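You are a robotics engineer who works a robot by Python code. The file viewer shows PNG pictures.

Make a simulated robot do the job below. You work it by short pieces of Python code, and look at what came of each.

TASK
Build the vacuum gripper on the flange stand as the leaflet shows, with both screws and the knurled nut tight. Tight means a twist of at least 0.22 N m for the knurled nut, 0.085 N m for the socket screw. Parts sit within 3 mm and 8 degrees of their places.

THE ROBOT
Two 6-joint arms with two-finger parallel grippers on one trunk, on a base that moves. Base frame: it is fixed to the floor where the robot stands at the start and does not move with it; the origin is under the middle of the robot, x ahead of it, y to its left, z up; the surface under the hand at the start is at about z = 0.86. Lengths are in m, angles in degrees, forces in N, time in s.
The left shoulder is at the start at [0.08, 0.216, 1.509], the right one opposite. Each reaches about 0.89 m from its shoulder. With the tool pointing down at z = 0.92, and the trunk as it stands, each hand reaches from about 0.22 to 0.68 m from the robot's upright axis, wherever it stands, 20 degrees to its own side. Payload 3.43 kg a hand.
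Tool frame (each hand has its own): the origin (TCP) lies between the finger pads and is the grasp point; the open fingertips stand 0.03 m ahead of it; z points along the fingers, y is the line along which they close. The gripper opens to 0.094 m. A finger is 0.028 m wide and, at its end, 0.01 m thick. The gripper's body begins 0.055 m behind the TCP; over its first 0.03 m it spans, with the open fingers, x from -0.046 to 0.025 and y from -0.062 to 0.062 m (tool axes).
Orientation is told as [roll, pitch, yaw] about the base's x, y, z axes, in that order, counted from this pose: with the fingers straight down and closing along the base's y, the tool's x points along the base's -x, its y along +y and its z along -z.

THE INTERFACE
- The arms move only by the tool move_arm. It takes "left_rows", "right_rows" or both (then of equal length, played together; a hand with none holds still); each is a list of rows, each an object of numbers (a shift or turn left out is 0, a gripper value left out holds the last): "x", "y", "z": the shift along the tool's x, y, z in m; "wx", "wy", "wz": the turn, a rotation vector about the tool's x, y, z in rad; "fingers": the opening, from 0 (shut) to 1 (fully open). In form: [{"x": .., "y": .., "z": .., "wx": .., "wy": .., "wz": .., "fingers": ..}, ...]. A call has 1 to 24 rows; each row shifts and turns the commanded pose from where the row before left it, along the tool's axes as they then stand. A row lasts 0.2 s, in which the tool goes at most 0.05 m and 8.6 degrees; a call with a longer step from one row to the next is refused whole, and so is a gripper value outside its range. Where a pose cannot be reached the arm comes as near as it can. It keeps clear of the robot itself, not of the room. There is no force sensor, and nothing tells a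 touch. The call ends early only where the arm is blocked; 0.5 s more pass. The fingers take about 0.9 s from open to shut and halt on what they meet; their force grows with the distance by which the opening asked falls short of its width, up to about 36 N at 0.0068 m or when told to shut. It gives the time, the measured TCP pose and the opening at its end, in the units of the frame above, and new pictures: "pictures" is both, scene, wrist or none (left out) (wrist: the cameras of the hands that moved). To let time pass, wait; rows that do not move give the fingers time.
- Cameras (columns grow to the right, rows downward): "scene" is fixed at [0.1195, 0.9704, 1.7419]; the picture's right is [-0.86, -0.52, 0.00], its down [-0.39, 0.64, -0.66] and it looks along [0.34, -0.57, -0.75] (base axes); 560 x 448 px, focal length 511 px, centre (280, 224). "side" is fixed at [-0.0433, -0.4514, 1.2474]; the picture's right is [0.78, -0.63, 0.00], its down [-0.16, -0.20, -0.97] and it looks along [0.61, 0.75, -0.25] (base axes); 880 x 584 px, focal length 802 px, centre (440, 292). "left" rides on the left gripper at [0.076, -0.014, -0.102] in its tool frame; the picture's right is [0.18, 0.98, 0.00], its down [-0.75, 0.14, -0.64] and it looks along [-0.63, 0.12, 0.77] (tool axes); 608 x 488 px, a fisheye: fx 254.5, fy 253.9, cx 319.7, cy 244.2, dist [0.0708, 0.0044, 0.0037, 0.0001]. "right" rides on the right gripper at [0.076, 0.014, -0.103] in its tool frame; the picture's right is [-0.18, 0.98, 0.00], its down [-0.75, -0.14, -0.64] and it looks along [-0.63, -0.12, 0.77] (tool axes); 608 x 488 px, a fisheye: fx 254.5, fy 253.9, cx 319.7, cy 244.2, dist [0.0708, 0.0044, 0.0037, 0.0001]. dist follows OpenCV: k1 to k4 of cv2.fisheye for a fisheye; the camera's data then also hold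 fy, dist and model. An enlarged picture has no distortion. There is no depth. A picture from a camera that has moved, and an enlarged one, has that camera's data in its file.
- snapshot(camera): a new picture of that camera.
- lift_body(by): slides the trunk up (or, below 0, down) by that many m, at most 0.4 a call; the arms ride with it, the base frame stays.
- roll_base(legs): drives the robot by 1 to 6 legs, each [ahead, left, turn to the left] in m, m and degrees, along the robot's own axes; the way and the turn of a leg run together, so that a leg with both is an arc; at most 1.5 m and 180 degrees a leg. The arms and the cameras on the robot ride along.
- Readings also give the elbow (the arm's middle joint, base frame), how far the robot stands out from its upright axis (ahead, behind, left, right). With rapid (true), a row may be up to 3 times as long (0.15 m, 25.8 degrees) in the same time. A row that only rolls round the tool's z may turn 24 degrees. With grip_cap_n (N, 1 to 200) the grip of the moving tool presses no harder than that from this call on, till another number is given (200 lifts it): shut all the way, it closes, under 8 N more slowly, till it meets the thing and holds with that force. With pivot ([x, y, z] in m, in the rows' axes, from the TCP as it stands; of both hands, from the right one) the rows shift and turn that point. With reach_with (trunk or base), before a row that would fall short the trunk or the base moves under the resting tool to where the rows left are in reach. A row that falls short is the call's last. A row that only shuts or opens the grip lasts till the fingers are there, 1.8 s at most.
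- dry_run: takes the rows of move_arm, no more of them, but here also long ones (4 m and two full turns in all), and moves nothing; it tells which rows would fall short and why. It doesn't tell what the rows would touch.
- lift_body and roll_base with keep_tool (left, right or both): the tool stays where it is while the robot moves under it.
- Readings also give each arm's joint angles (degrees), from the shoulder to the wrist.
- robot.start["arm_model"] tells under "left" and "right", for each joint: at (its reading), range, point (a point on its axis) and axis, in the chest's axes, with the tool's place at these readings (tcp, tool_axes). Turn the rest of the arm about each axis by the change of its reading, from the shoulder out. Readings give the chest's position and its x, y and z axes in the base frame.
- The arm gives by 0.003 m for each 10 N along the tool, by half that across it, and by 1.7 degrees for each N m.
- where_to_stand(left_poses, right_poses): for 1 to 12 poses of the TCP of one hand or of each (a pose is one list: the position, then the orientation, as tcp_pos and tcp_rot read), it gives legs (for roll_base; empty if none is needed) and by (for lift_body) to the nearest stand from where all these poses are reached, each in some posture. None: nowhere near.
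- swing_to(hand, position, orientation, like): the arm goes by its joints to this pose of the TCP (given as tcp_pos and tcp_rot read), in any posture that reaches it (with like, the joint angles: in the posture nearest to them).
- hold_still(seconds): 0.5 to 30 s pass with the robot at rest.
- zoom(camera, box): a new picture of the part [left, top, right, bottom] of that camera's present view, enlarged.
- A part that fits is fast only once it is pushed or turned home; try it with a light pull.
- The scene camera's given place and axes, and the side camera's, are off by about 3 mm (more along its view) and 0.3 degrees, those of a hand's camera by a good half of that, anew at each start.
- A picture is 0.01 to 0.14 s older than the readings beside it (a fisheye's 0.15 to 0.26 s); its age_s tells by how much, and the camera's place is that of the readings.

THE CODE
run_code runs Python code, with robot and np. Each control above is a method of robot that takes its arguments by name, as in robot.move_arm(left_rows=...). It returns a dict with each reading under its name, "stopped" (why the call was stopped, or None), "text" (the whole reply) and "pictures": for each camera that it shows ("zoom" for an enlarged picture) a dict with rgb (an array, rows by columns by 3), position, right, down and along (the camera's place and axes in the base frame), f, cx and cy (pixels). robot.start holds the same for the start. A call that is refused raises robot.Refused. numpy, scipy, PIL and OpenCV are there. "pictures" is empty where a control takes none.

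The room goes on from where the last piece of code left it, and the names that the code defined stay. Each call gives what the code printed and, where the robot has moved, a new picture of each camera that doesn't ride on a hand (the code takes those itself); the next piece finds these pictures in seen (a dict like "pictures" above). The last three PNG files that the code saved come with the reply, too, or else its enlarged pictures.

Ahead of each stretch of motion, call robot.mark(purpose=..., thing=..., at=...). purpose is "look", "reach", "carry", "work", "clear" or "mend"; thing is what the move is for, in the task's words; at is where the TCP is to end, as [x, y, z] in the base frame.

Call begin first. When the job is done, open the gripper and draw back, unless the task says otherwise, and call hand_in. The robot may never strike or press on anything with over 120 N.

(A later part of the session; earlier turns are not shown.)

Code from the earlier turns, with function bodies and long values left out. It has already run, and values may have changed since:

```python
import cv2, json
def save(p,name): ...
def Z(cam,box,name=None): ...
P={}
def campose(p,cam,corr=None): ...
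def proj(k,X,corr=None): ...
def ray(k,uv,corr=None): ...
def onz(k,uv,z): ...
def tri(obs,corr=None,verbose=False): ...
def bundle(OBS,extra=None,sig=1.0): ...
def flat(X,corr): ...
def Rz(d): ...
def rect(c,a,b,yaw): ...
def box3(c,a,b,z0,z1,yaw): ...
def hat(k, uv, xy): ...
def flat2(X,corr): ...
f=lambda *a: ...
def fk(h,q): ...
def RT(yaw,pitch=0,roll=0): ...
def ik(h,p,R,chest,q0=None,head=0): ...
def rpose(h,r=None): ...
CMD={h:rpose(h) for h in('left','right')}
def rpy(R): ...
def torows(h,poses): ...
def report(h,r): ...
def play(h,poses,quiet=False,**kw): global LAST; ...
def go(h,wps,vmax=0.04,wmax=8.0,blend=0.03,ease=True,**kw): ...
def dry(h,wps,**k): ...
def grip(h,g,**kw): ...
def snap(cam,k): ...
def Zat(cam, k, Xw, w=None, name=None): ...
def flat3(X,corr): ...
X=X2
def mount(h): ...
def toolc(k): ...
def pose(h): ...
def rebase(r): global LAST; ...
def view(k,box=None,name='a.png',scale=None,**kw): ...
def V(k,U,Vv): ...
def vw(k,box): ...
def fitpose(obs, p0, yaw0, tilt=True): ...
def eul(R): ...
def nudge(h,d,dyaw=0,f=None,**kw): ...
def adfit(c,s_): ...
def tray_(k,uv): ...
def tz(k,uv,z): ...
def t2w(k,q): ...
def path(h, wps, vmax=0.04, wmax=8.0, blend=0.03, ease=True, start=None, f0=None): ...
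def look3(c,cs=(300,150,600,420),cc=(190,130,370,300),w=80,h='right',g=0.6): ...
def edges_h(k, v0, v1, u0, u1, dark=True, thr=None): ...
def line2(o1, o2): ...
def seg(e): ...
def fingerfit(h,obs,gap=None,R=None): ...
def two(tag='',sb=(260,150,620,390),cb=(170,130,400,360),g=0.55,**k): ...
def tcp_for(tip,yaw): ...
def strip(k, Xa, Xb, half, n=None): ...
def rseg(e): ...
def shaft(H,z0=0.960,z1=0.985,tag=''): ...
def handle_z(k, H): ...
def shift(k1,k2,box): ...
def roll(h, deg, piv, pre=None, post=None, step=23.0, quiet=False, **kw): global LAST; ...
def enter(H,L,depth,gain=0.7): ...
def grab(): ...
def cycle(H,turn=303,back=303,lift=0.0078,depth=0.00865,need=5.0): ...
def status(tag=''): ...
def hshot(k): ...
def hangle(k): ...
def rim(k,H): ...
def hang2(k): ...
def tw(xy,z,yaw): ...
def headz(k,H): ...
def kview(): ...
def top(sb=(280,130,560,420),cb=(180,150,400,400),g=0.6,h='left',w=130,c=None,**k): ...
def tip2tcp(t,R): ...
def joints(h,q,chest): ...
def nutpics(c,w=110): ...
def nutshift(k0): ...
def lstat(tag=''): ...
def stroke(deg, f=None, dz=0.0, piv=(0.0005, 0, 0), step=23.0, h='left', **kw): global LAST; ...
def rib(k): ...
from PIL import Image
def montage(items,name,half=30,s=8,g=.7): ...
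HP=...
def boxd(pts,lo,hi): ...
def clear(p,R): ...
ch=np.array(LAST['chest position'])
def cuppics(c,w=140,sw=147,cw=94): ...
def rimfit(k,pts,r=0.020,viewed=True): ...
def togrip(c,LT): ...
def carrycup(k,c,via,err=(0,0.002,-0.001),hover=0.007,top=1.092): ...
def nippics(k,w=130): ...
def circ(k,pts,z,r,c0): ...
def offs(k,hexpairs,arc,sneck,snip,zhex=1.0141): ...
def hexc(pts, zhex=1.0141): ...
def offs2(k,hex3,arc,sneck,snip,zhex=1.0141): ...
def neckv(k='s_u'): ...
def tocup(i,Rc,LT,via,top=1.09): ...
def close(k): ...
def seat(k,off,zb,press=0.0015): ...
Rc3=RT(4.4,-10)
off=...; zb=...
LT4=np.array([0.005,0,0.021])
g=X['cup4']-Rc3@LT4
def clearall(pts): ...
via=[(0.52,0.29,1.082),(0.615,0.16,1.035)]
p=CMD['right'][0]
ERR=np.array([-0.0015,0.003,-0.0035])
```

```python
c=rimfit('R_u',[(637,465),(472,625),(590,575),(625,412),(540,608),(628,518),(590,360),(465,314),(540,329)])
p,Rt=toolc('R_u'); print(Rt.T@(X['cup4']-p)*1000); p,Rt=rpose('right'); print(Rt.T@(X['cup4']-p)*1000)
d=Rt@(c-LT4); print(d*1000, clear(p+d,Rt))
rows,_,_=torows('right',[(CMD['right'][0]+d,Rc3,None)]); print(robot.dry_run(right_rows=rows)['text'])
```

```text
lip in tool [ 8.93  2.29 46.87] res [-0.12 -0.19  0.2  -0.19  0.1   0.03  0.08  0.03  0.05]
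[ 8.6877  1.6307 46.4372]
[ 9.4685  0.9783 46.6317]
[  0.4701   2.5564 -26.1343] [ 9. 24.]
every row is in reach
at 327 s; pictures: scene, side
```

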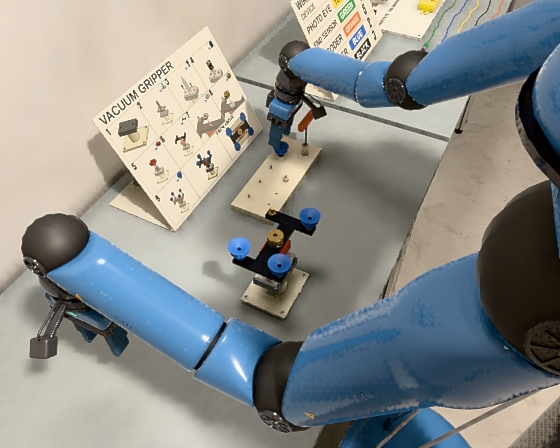

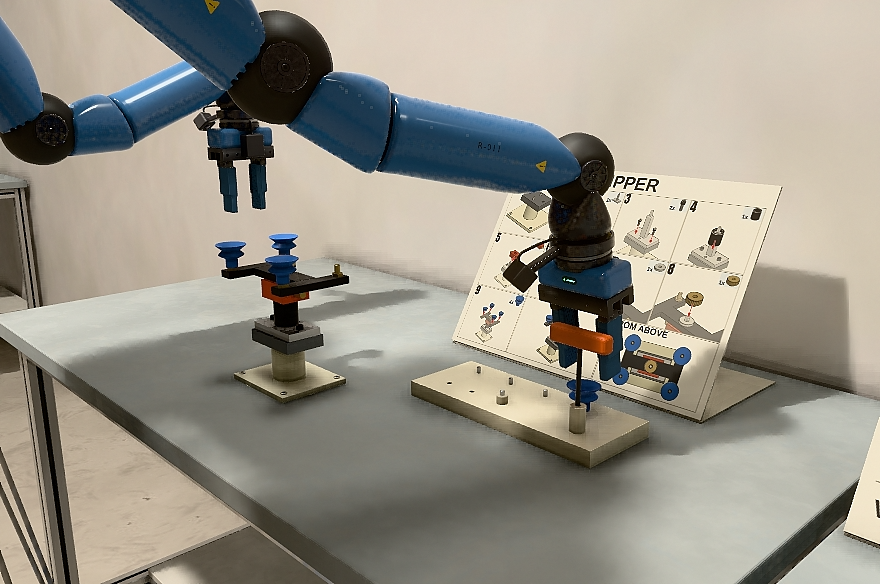

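```python
togrip(np.array([0.009,0.0018,0.0466]),LT4)
r=grip('right',0.0,grip_cap_n=25)
cuppics(X['cup4']); P['c_key']=Z('scene',[250,95,335,170]); view('c_key',None,'b.png',gamma=.7)
```

```text
move [  0.3   2.4 -25.9]
right t=328.5 pos [0.6305 0.1191 0.9285] rot [0.5, -10.0, 4.3] err mm [-3.   3.8 -4.4] deg [ 0.5  0.  -0. ] gap 0.0459 q [19.9, 45.6, 0.0, 23.1, 5.2, -59.8, -26.2] chest [-0.0206, 0.5195, 1.5084]  
right t=329.6 pos [0.6299 0.1182 0.9294] rot [0.5, -10.0, 4.3] err mm [-3.6  2.9 -3.5] deg [ 0.5  0.  -0. ] gap 0.0389 q [20.0, 45.9, 0.0, 22.6, 5.3, -59.7, -26.3] chest [-0.021, 0.5197, 1.5084]
at 330 s; pictures: scene, side, a.png, c.png, b.png
```

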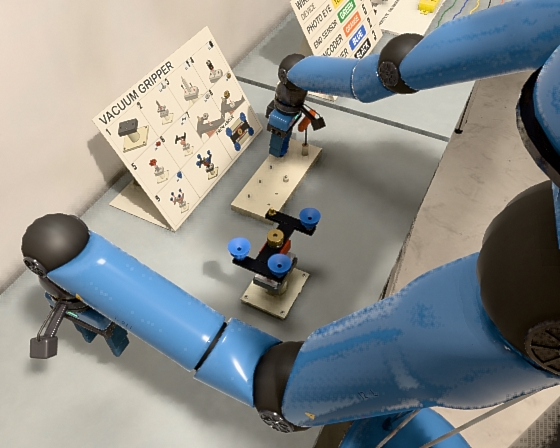

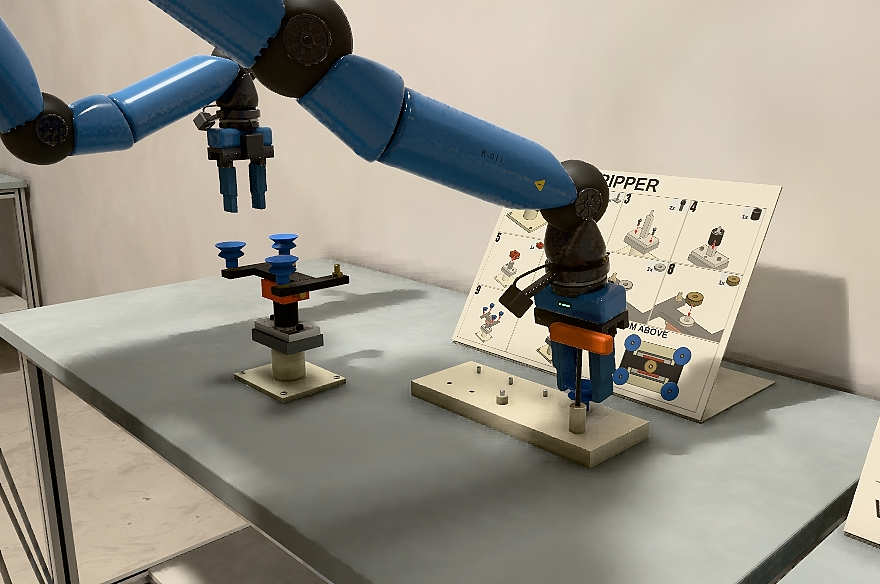

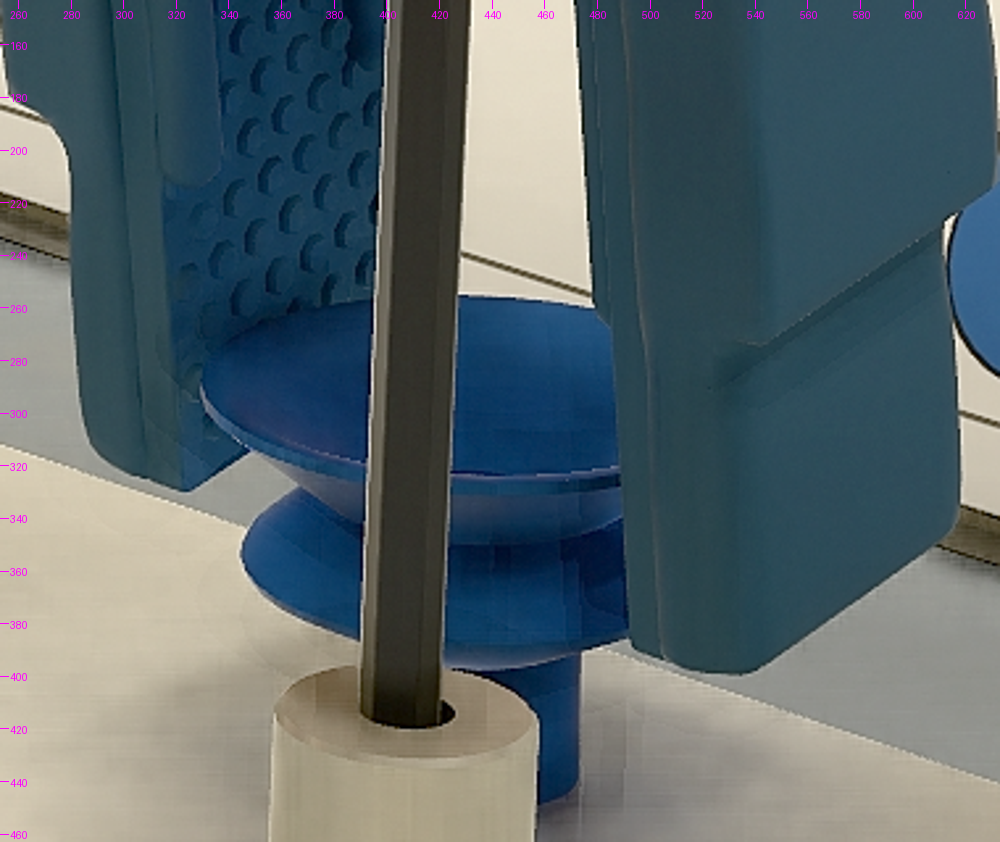

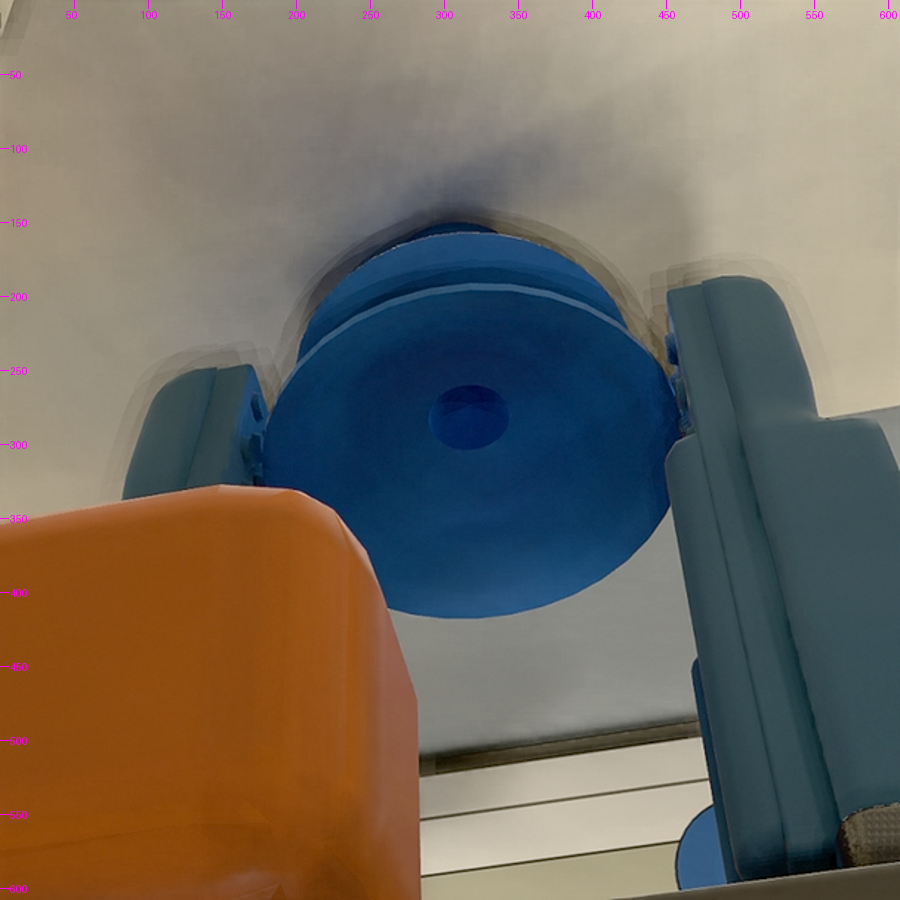

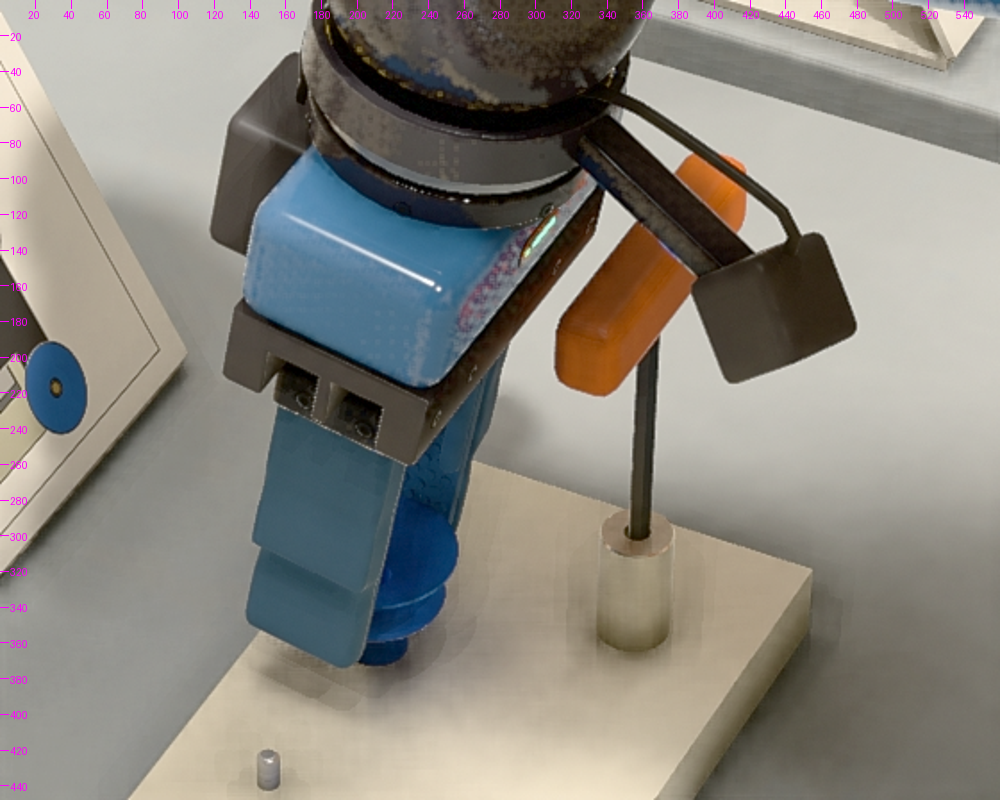

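```python
c=rimfit('R_u',[(466,618),(400,611),(560,603),(630,562),(664,518),(475,289),(370,313),(600,313),(283,392),(660,368)])
p,Rt=toolc('R_u'); print(Rt.T@(X['cup4']+[0,0.0013,0]-p)*1000)
if carrycup('FR',np.array([0.0035,-0.0003,0.0195]),[(0.622,0.19,1.03),(0.54,0.33,1.088)],err=(-0.001,0.0022,-0.0008),hover=0.004,top=1.088): close('FR'); pose('right')
```

```text
lip in tool [ 4.57 -0.11 18.05] res [ 0.    0.22  0.13 -0.04 -0.4   0.03 -0.01  0.37 -0.3  -0.03]
[ 3.1156 -1.1394 19.9446]
12 every row is in reach
right t=332.5 pos [0.4769 0.4015 1.0762] rot [0.5, -10.0, 4.3] err mm [-4.2  3.  -2.7] deg [ 0.5  0.  -0. ] gap 0.0389 q [-13.2, 9.6, 0.0, 109.4, -1.2, -109.0, 8.7] chest [-0.0206, 0.5195, 1.5084]  
right cam-pose [0.4794 0.4001 1.0769] [ 0.52 -9.97  4.18] - cmd mm [-1.6  1.6 -2.1] deg [ 0.5   0.07 -0.13]
at 332 s; pictures: scene, side, b.png, a.png, c.png
```

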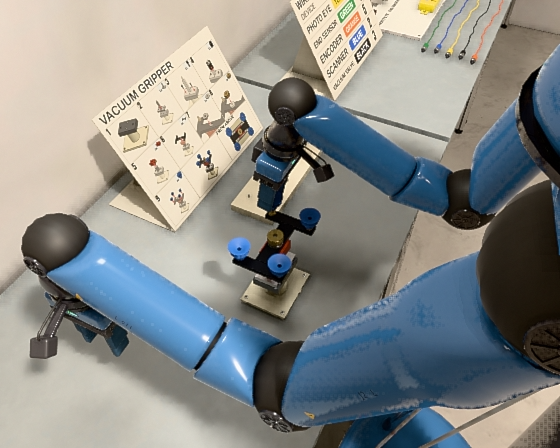

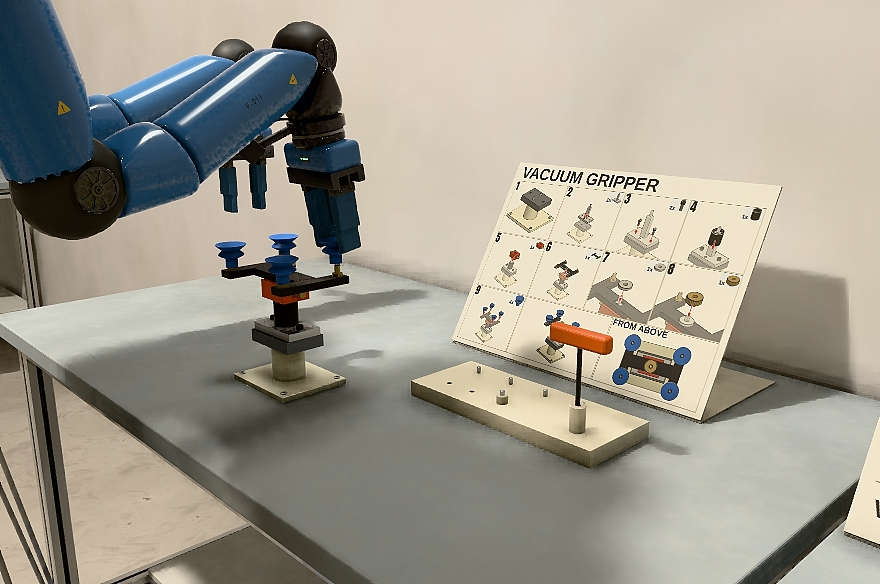

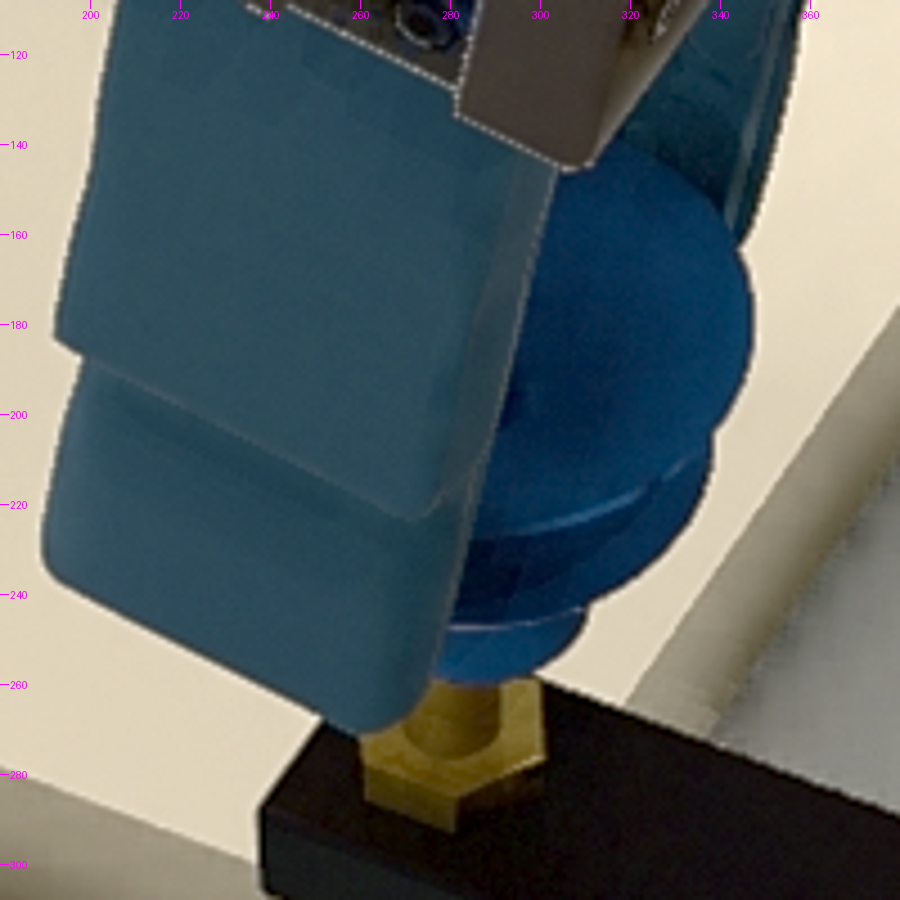

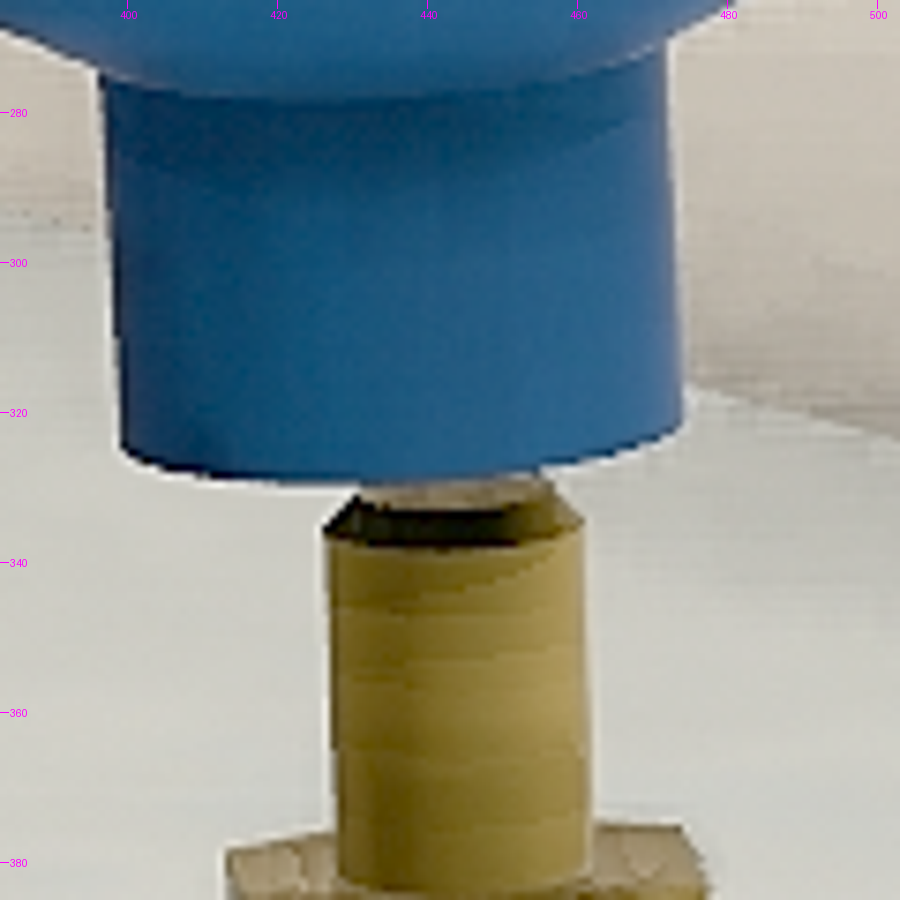

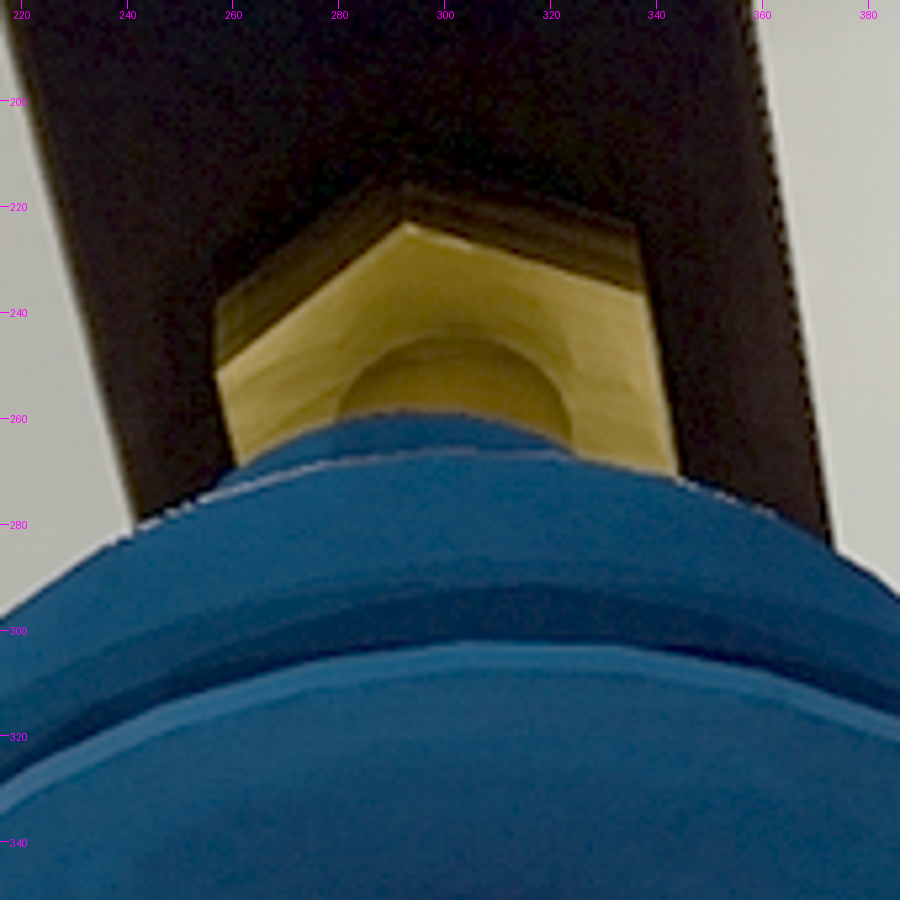

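```python
off,zb=offs2('FR',[(215,375),(407,224),(646,296)],[(215,487),(260,452),(320,424),(410,408),(480,415),(535,433),(575,455)],(436.6,323),(443.2,330.4),zhex=1.0133)
nudge('right',[-off[0],-off[1]-0.0002,-0.0006],vmax=0.005); close('FR')
```

```text
neck z 1.0260 hand cam alone [-1.29 -1.37] [-0.06 -0.01  0.03  0.06  0.03 -0.02 -0.07] side lateral -1.34 joint [-2.46 -1.46]
right t=332.9 pos [0.4811 0.4016 1.0755] rot [0.5, -10.0, 4.3] err mm [-2.4  1.8 -2.8] deg [ 0.5  0.  -0. ] gap 0.0389 q [-13.2, 9.9, 0.0, 108.8, -1.2, -108.8, 8.8] chest [-0.0212, 0.5199, 1.5084]
at 333 s; pictures: scene, side, b.png, a.png, c.png
```

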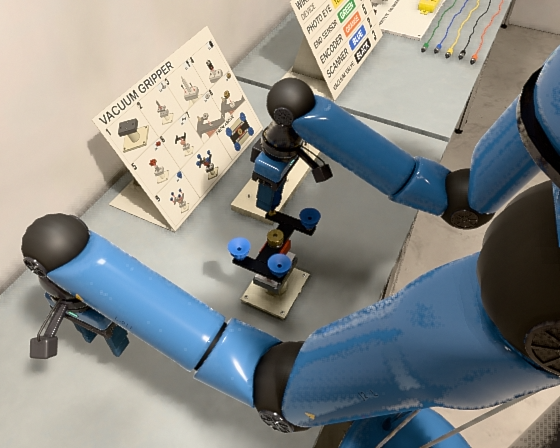

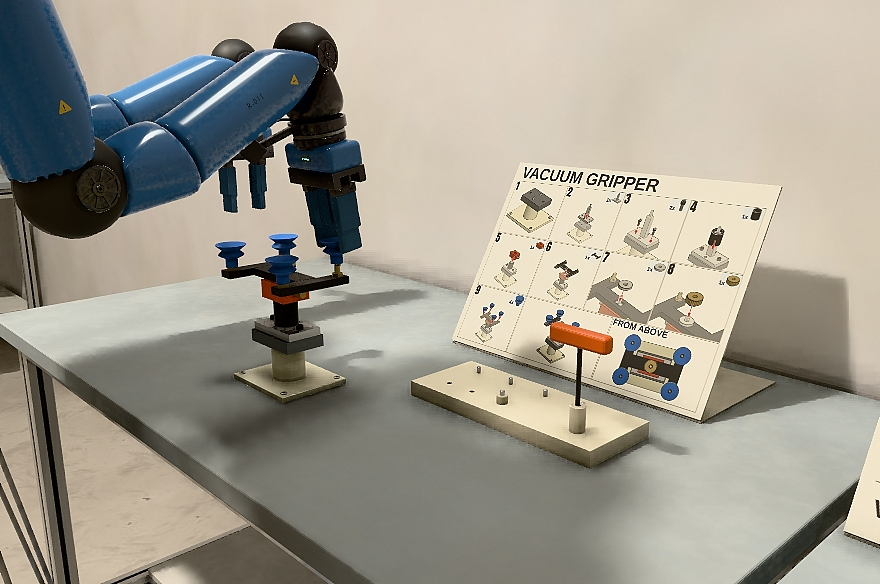

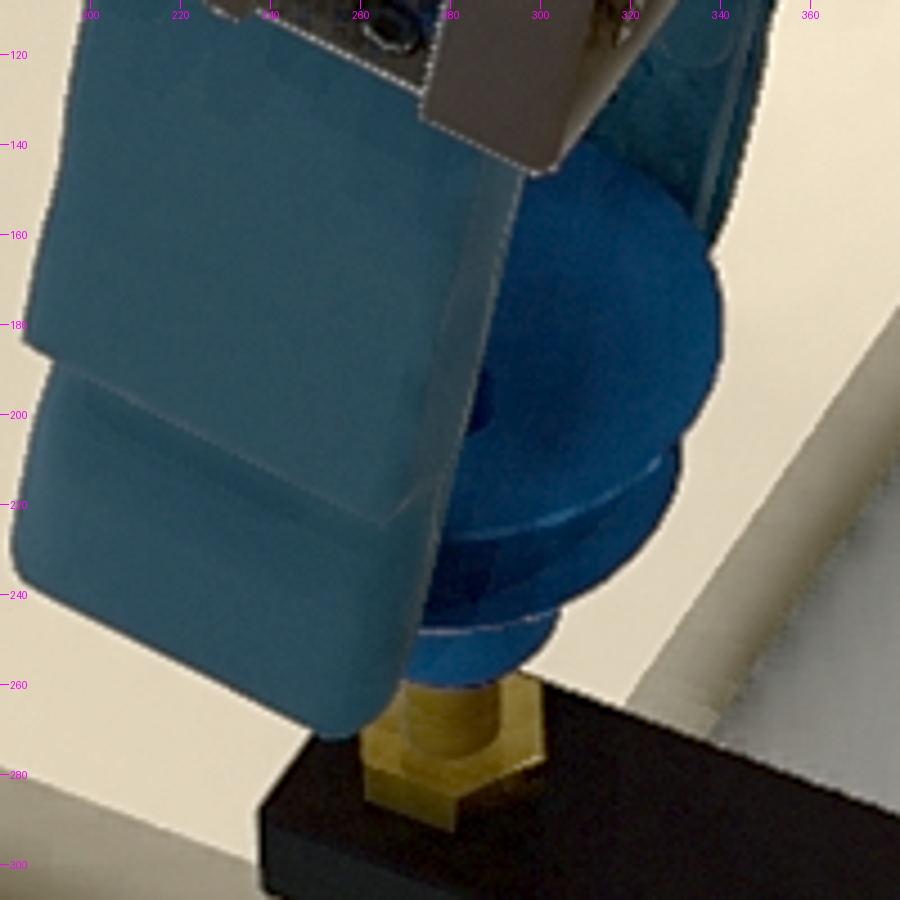

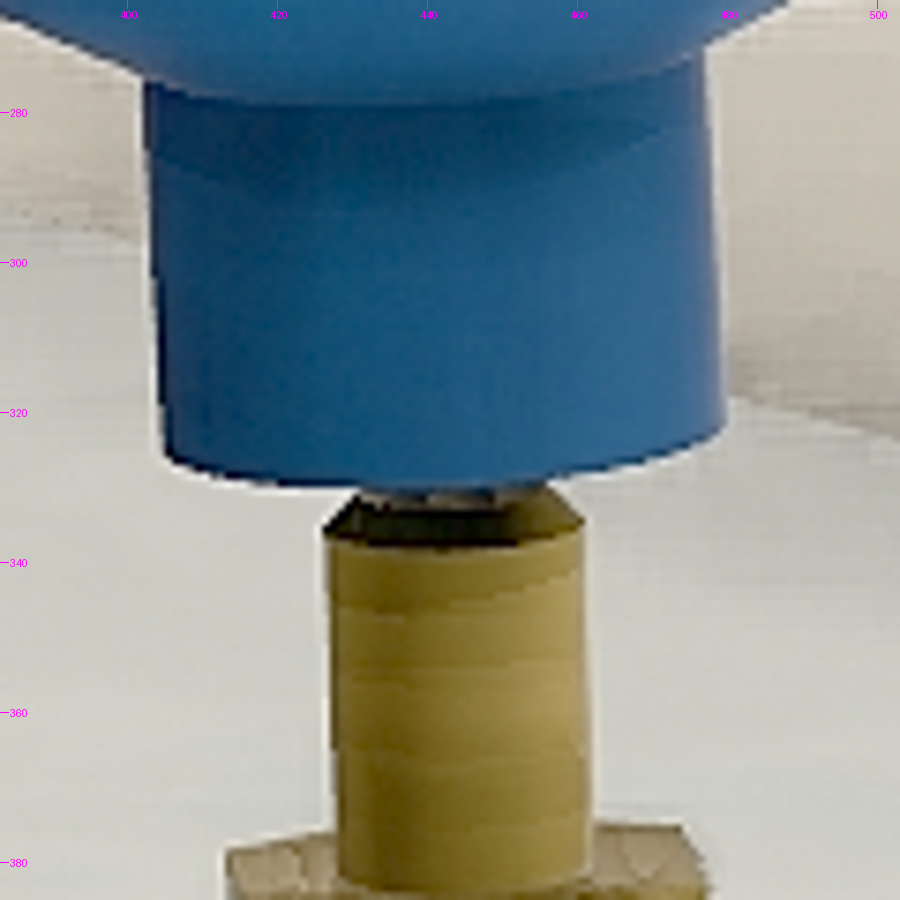

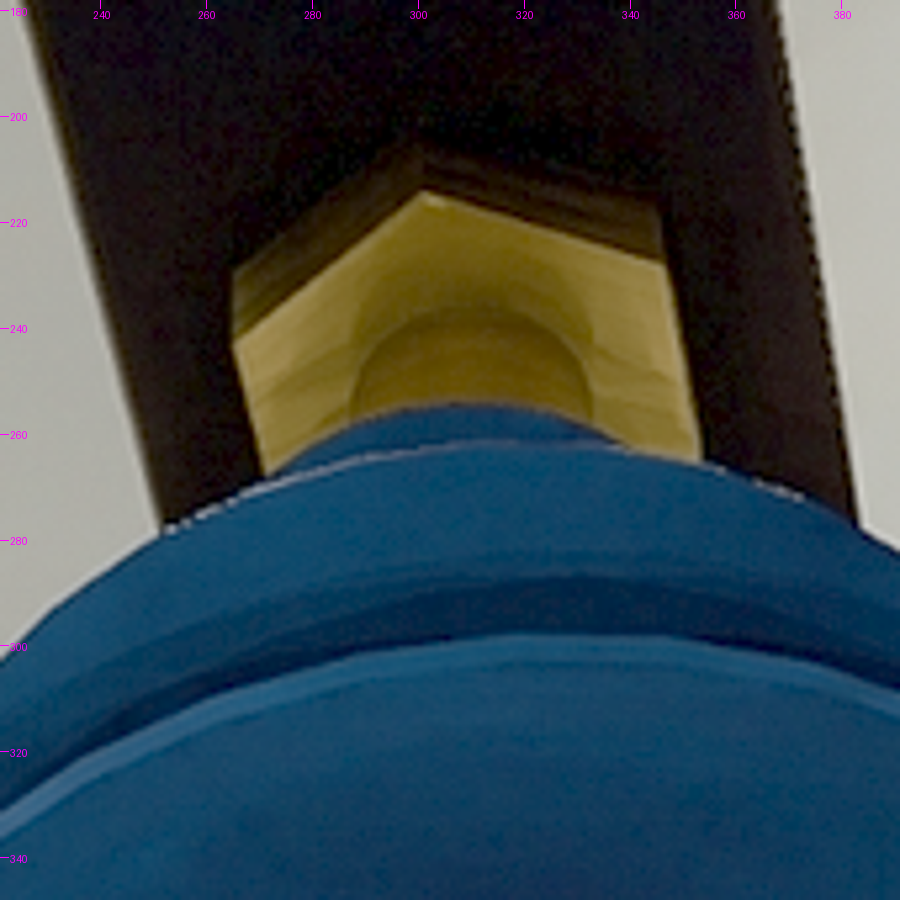

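```python
off,zb=offs2('FR',[(233,346),(425,192),(666,266)],[(272,475),(315,442),(375,415),(460,401),(530,407),(585,424),(625,444)],(442.3,323.8),(443.2,330.4),zhex=1.0133)
off=(off+np.array([0.0002,0.0002]))*0.8
if np.linalg.norm(off)<0.0016:
    p,R=CMD['right']; d=np.array([-off[0],-off[1],0]); dz=zb-1.0133+0.0015
    play('right',[(p+d+[0,0,-0.0008],R,0.0),(p+d+[0,0,-0.003],R,0.0),(p+d+[0,0,-0.007],R,0.0),(p+d+[0,0,-0.0115],R,0.0),(p+d+[0,0,-dz],R,0.0)])
    nippics('FR')
```

```text
neck z 1.0257 hand cam alone [-0.34 -0.47] [-0.07  0.01  0.05  0.04  0.02 -0.02 -0.05] side lateral -0.14 joint [-0.45 -0.48]
right t=334.4 pos [0.483  0.4024 1.0623] rot [0.8, -10.0, 4.3] err mm [-0.7  2.4 -2.1] deg [0.8 0.1 0. ] gap 0.0389 q [-13.1, 9.5, 0.0, 106.9, -0.9, -106.4, 8.8] chest [-0.0201, 0.5215, 1.5086]
at 334 s; pictures: scene, side, a.png, b.png, c.png
```

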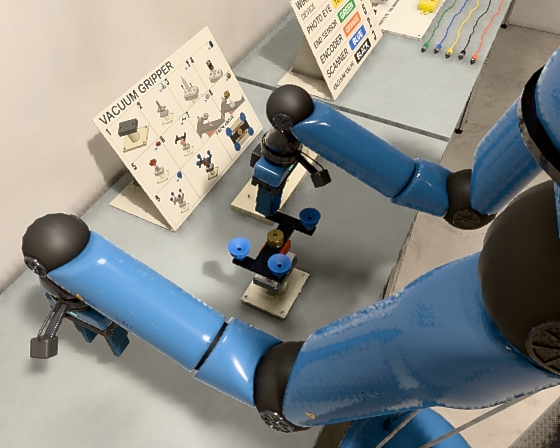

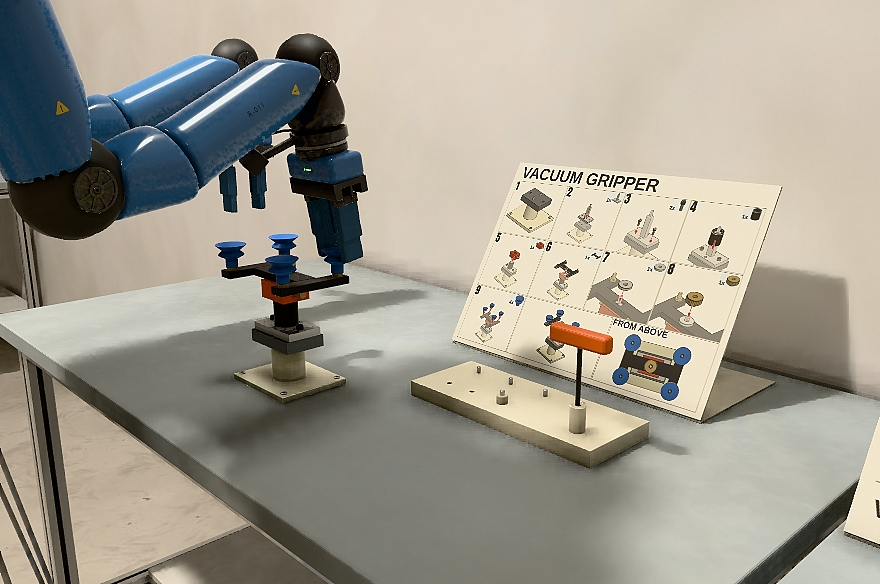

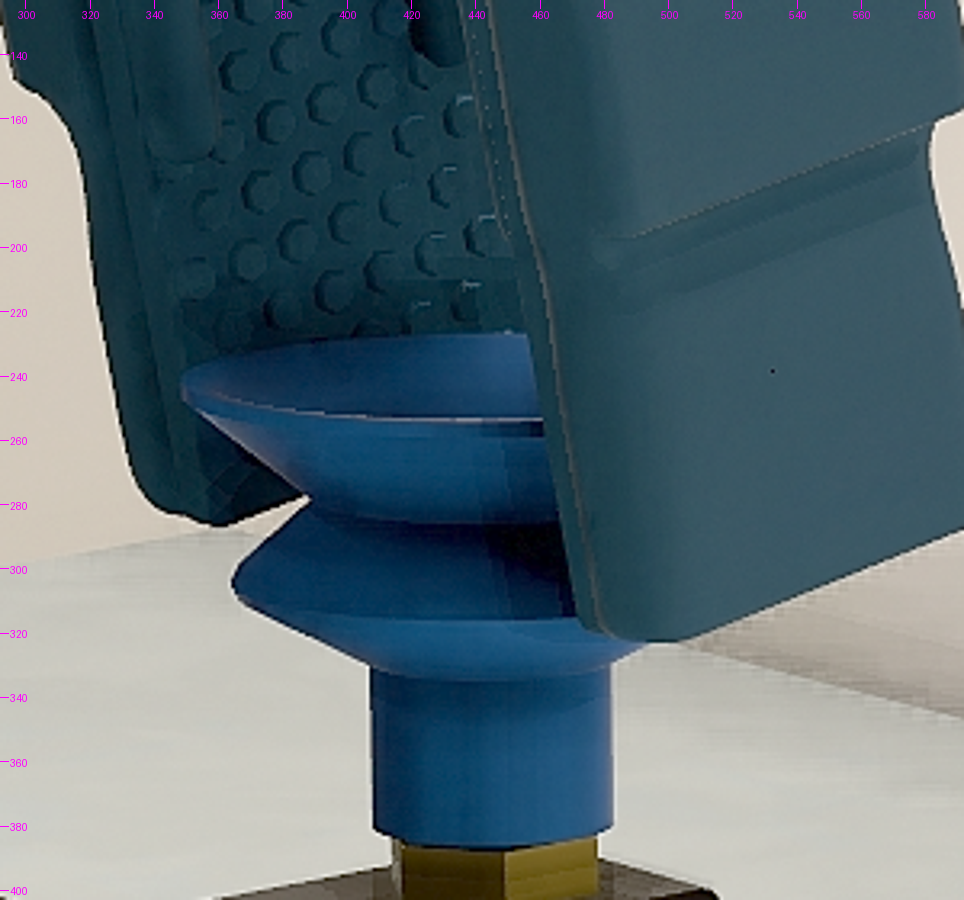

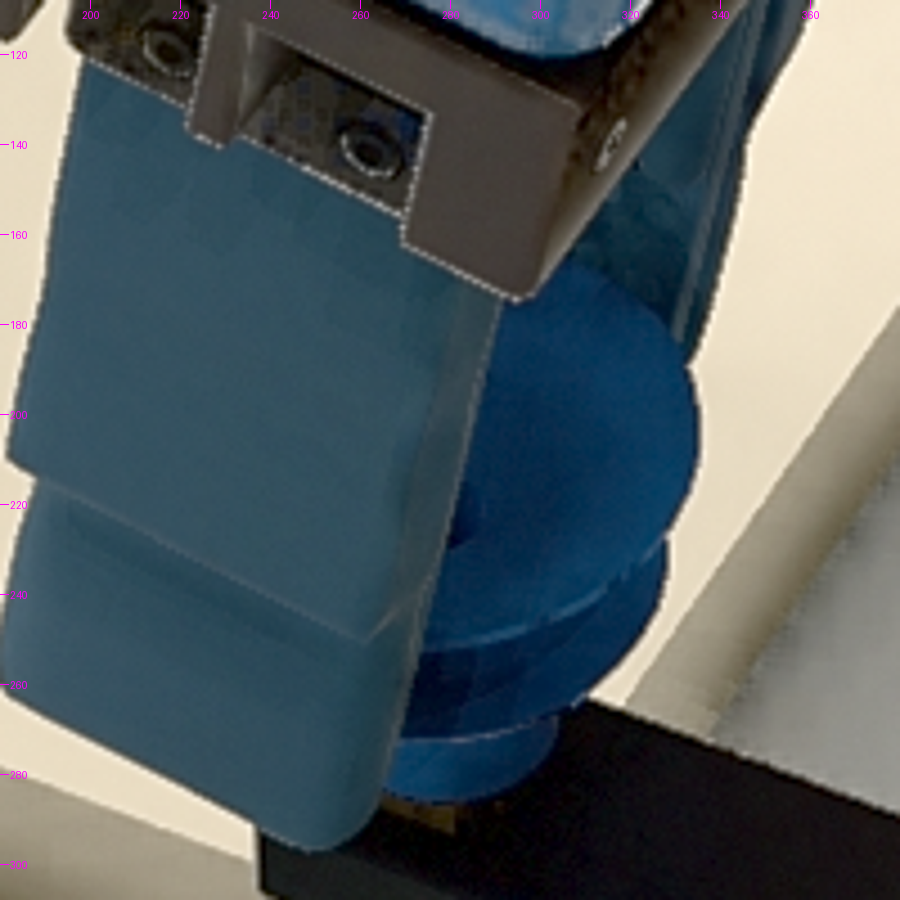

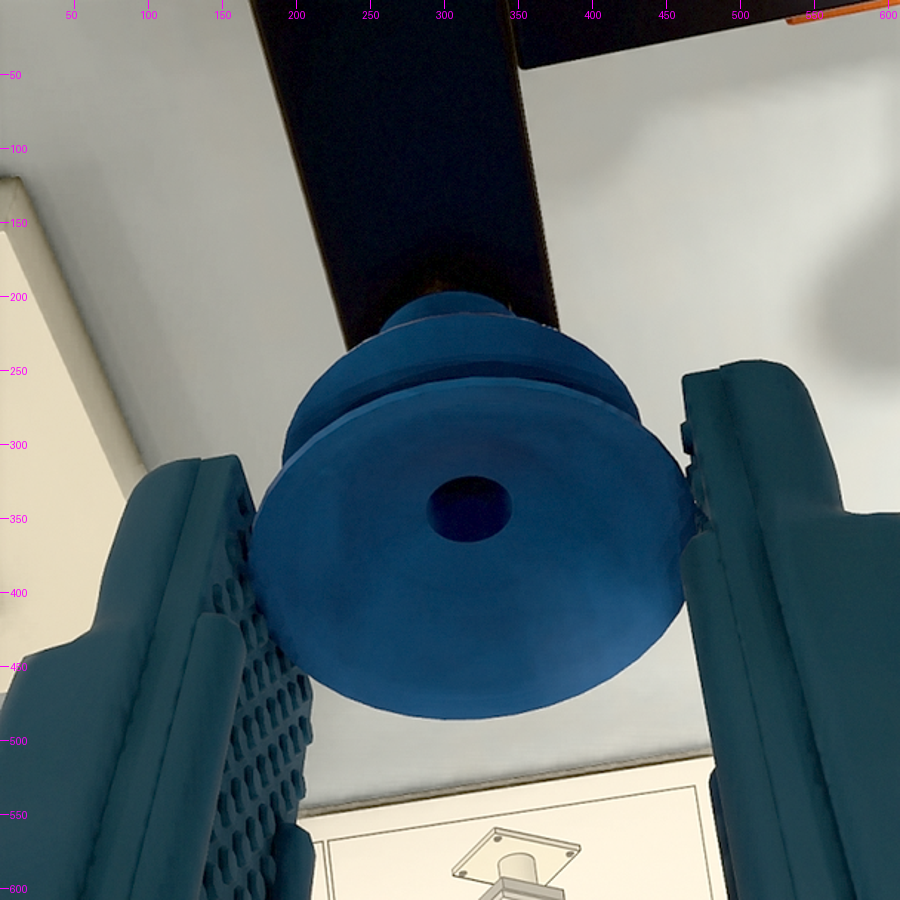

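```python
p,R=CMD['right']; up=np.array([p[0],p[1],1.092]); end=np.array([0.51,0.24,1.125])
robot.mark(purpose='clear',thing='suction cup',at=end.tolist())
rise=[(p+(up-p)*0.55,R,0.058),(up,R,0.058)]
pts=path('right',[(end,RT(0,-15),None)],start=(up,R),f0=0.058)
rows,_,_=torows('right',rise+pts); r=robot.dry_run(right_rows=rows); print(r['text'])
if 'every row' in r['text']:
    grip('right',0.058); play('right',rise+[(up,R,0.058)]+pts)
    P['s_F']=Z('side',[195,215,375,410]); view('s_F',None,'a.png',gamma=.65,grid=50)
    P['c_F']=Z('scene',[215,190,335,325]); view('c_F',None,'b.png',gamma=.65,grid=50)
    Zat('right','R_F',[0.436,0.46,1.0],260); view('R_F',None,'c.png',gamma=.65,grid=50)
```

```text
every row is in reach
right t=335.2 pos [0.4828 0.4033 1.0627] rot [0.5, -9.5, 4.2] err mm [-0.9  3.3 -1.7] deg [ 0.5  0.5 -0.1] gap 0.0582 q [-13.2, 9.7, 0.0, 106.5, -1.1, -106.7, 8.8] chest [-0.0197, 0.5203, 1.5082]  
right t=337.5 pos [0.5086 0.2432 1.123 ] rot [0.5, -14.5, -0.1] err mm [-1.4  3.2 -2. ] deg [0.5 0.5 0. ] gap 0.0582 q [9.4, 13.8, 0.0, 112.1, 2.9, -111.6, -7.7] chest [-0.0195, 0.5204, 1.5082]
at 338 s; pictures: scene, side, a.png, b.png, c.png
```

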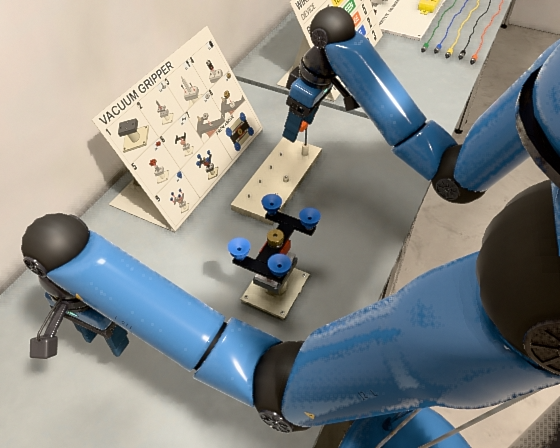

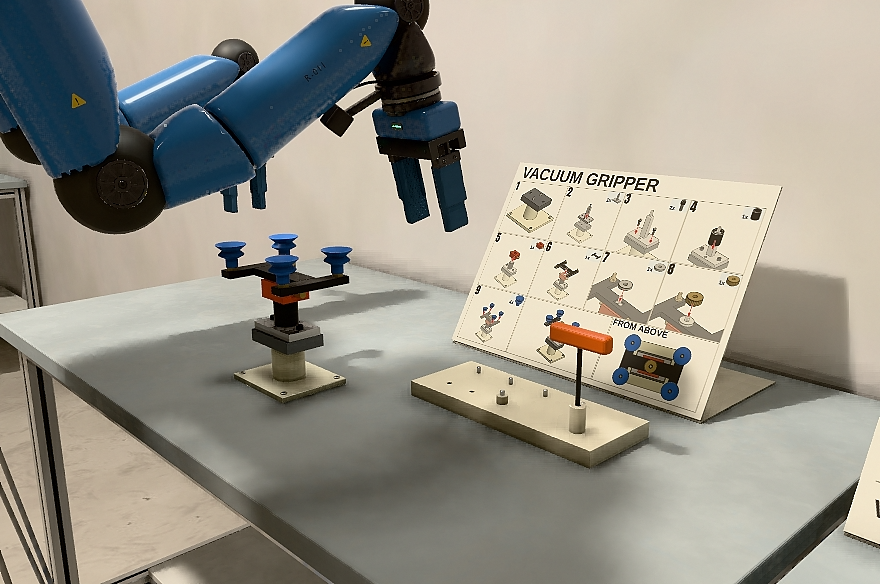

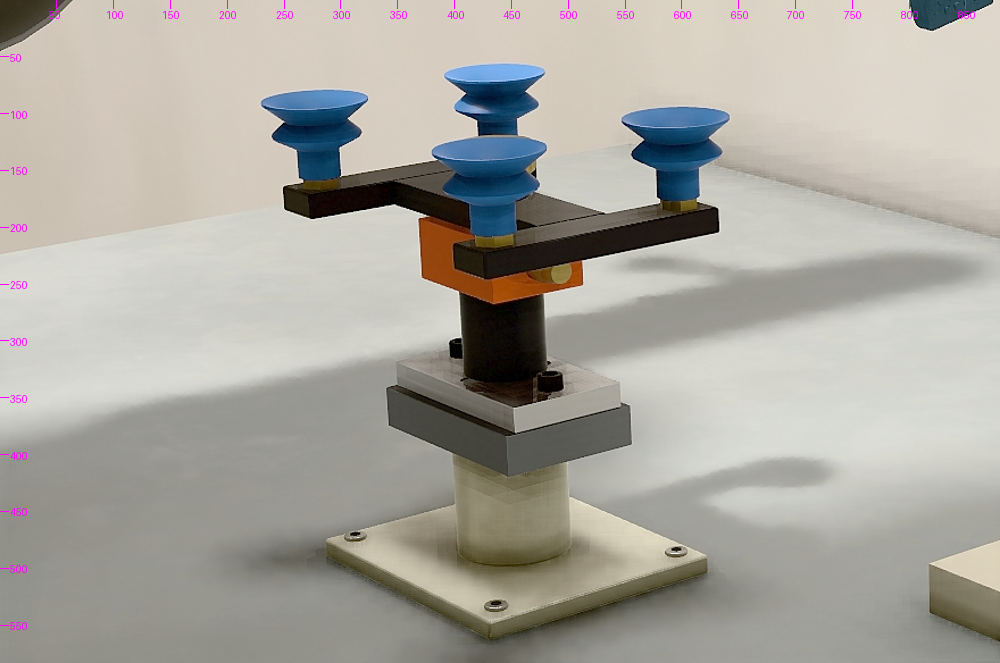

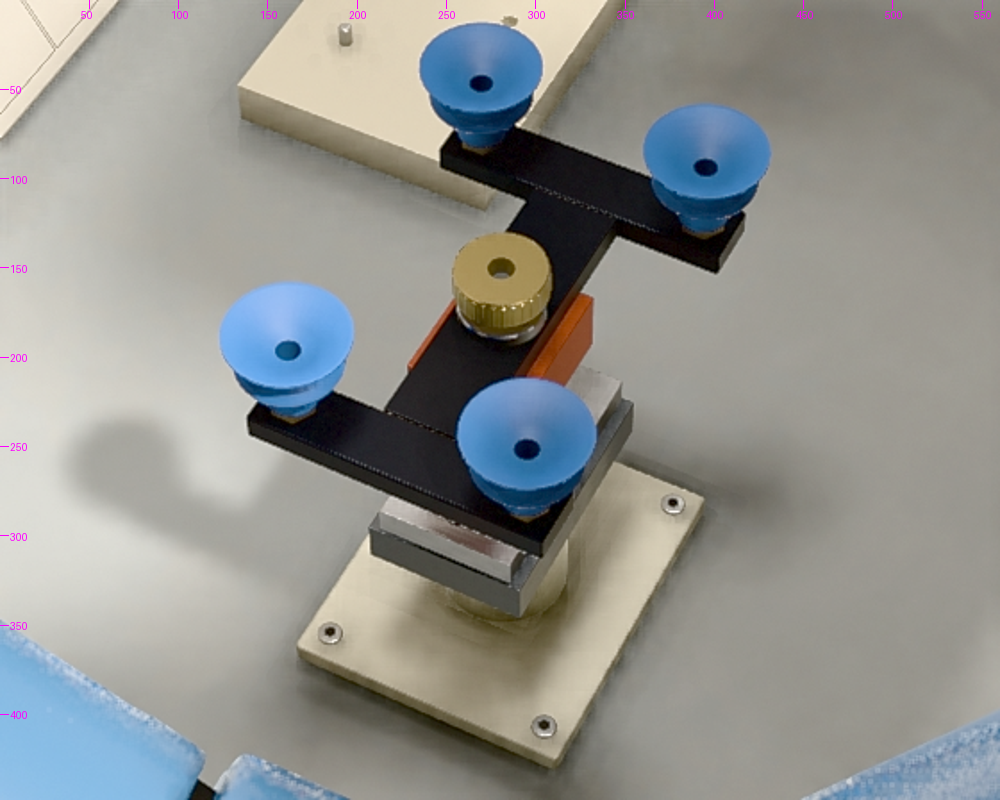

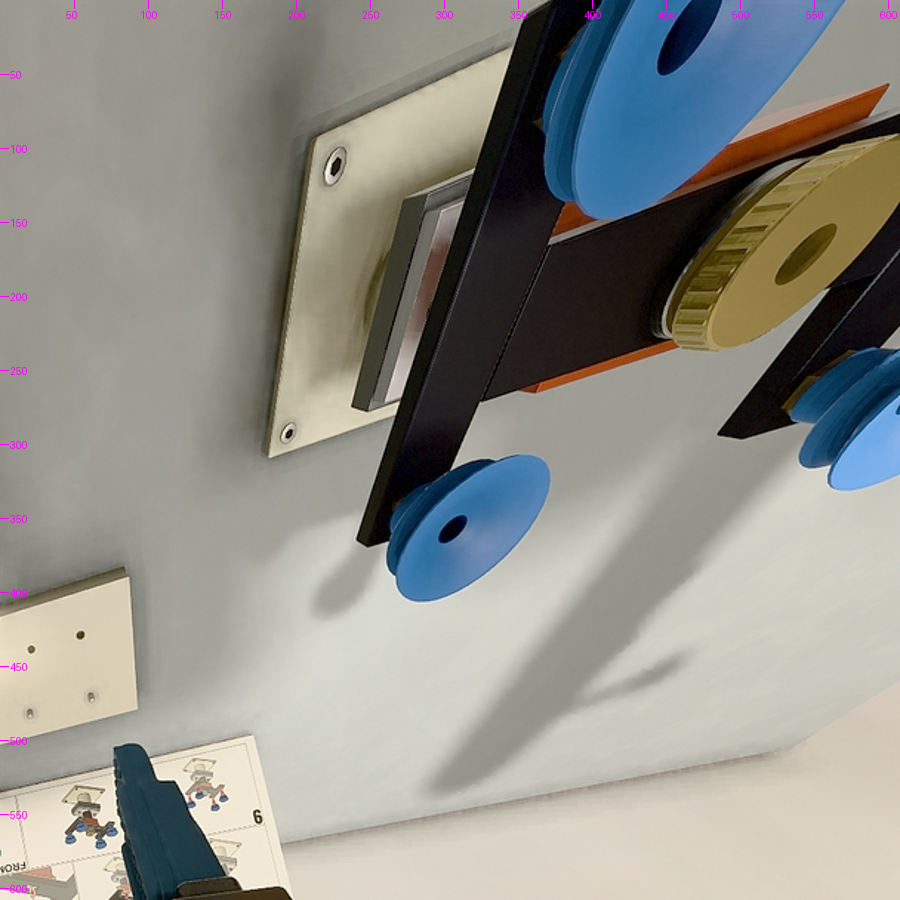

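```python
for k,a,b in [('NL',(314.5,100.5),(527,433.5)),('FL',(494.5,73.5),(286.5,335)),('NR',(490,150.5),(706.5,150.5)),('FR',(675.5,119),(481,67.5))]:
    q=tri({'s_F':V('s_F',*a),'c_F':V('c_F',*b)}); print(k,np.round(q,4),'from nipple mm',np.round((q-X['n'+k])*1000,1))
P['c_F2']=Z('scene',[226,200,326,280])
print(shift('c_N','c_F2',(228,165,326,270)))
Image.fromarray(np.hstack([cv2.resize(P[k]['rgb'][150:280,215:340],None,fx=4,fy=4,interpolation=cv2.INTER_CUBIC) for k in ('c_N','c_F2')])).save('a.png')
P['s_F3']=Z('side',[235,290,335,360]); view('s_F3',None,'b.png',gamma=.55)
P['s_k2']=Z('side',[520,300,640,380]); print('key',shift('s_k','s_k2',(210,150,690,420)))
```

```text
NL [0.3918 0.5189 1.043 ] from nipple mm [-0.5  0.3 18.7]
FL [0.4719 0.5246 1.0431] from nipple mm [-0.1  0.5 18.9]
NR [0.4006 0.395  1.043 ] from nipple mm [ 0.2 -0.3 18.6]
FR [0.4802 0.4006 1.043 ] from nipple mm [ 0.2  0.2 18.6]
(np.float32(0.013381958), np.float32(-0.012374878), 0.9955629706382751)
key (np.float32(-0.0030059814), np.float32(-0.021362305), 0.9316539168357849)
at 338 s; pictures: a.png, b.png
```

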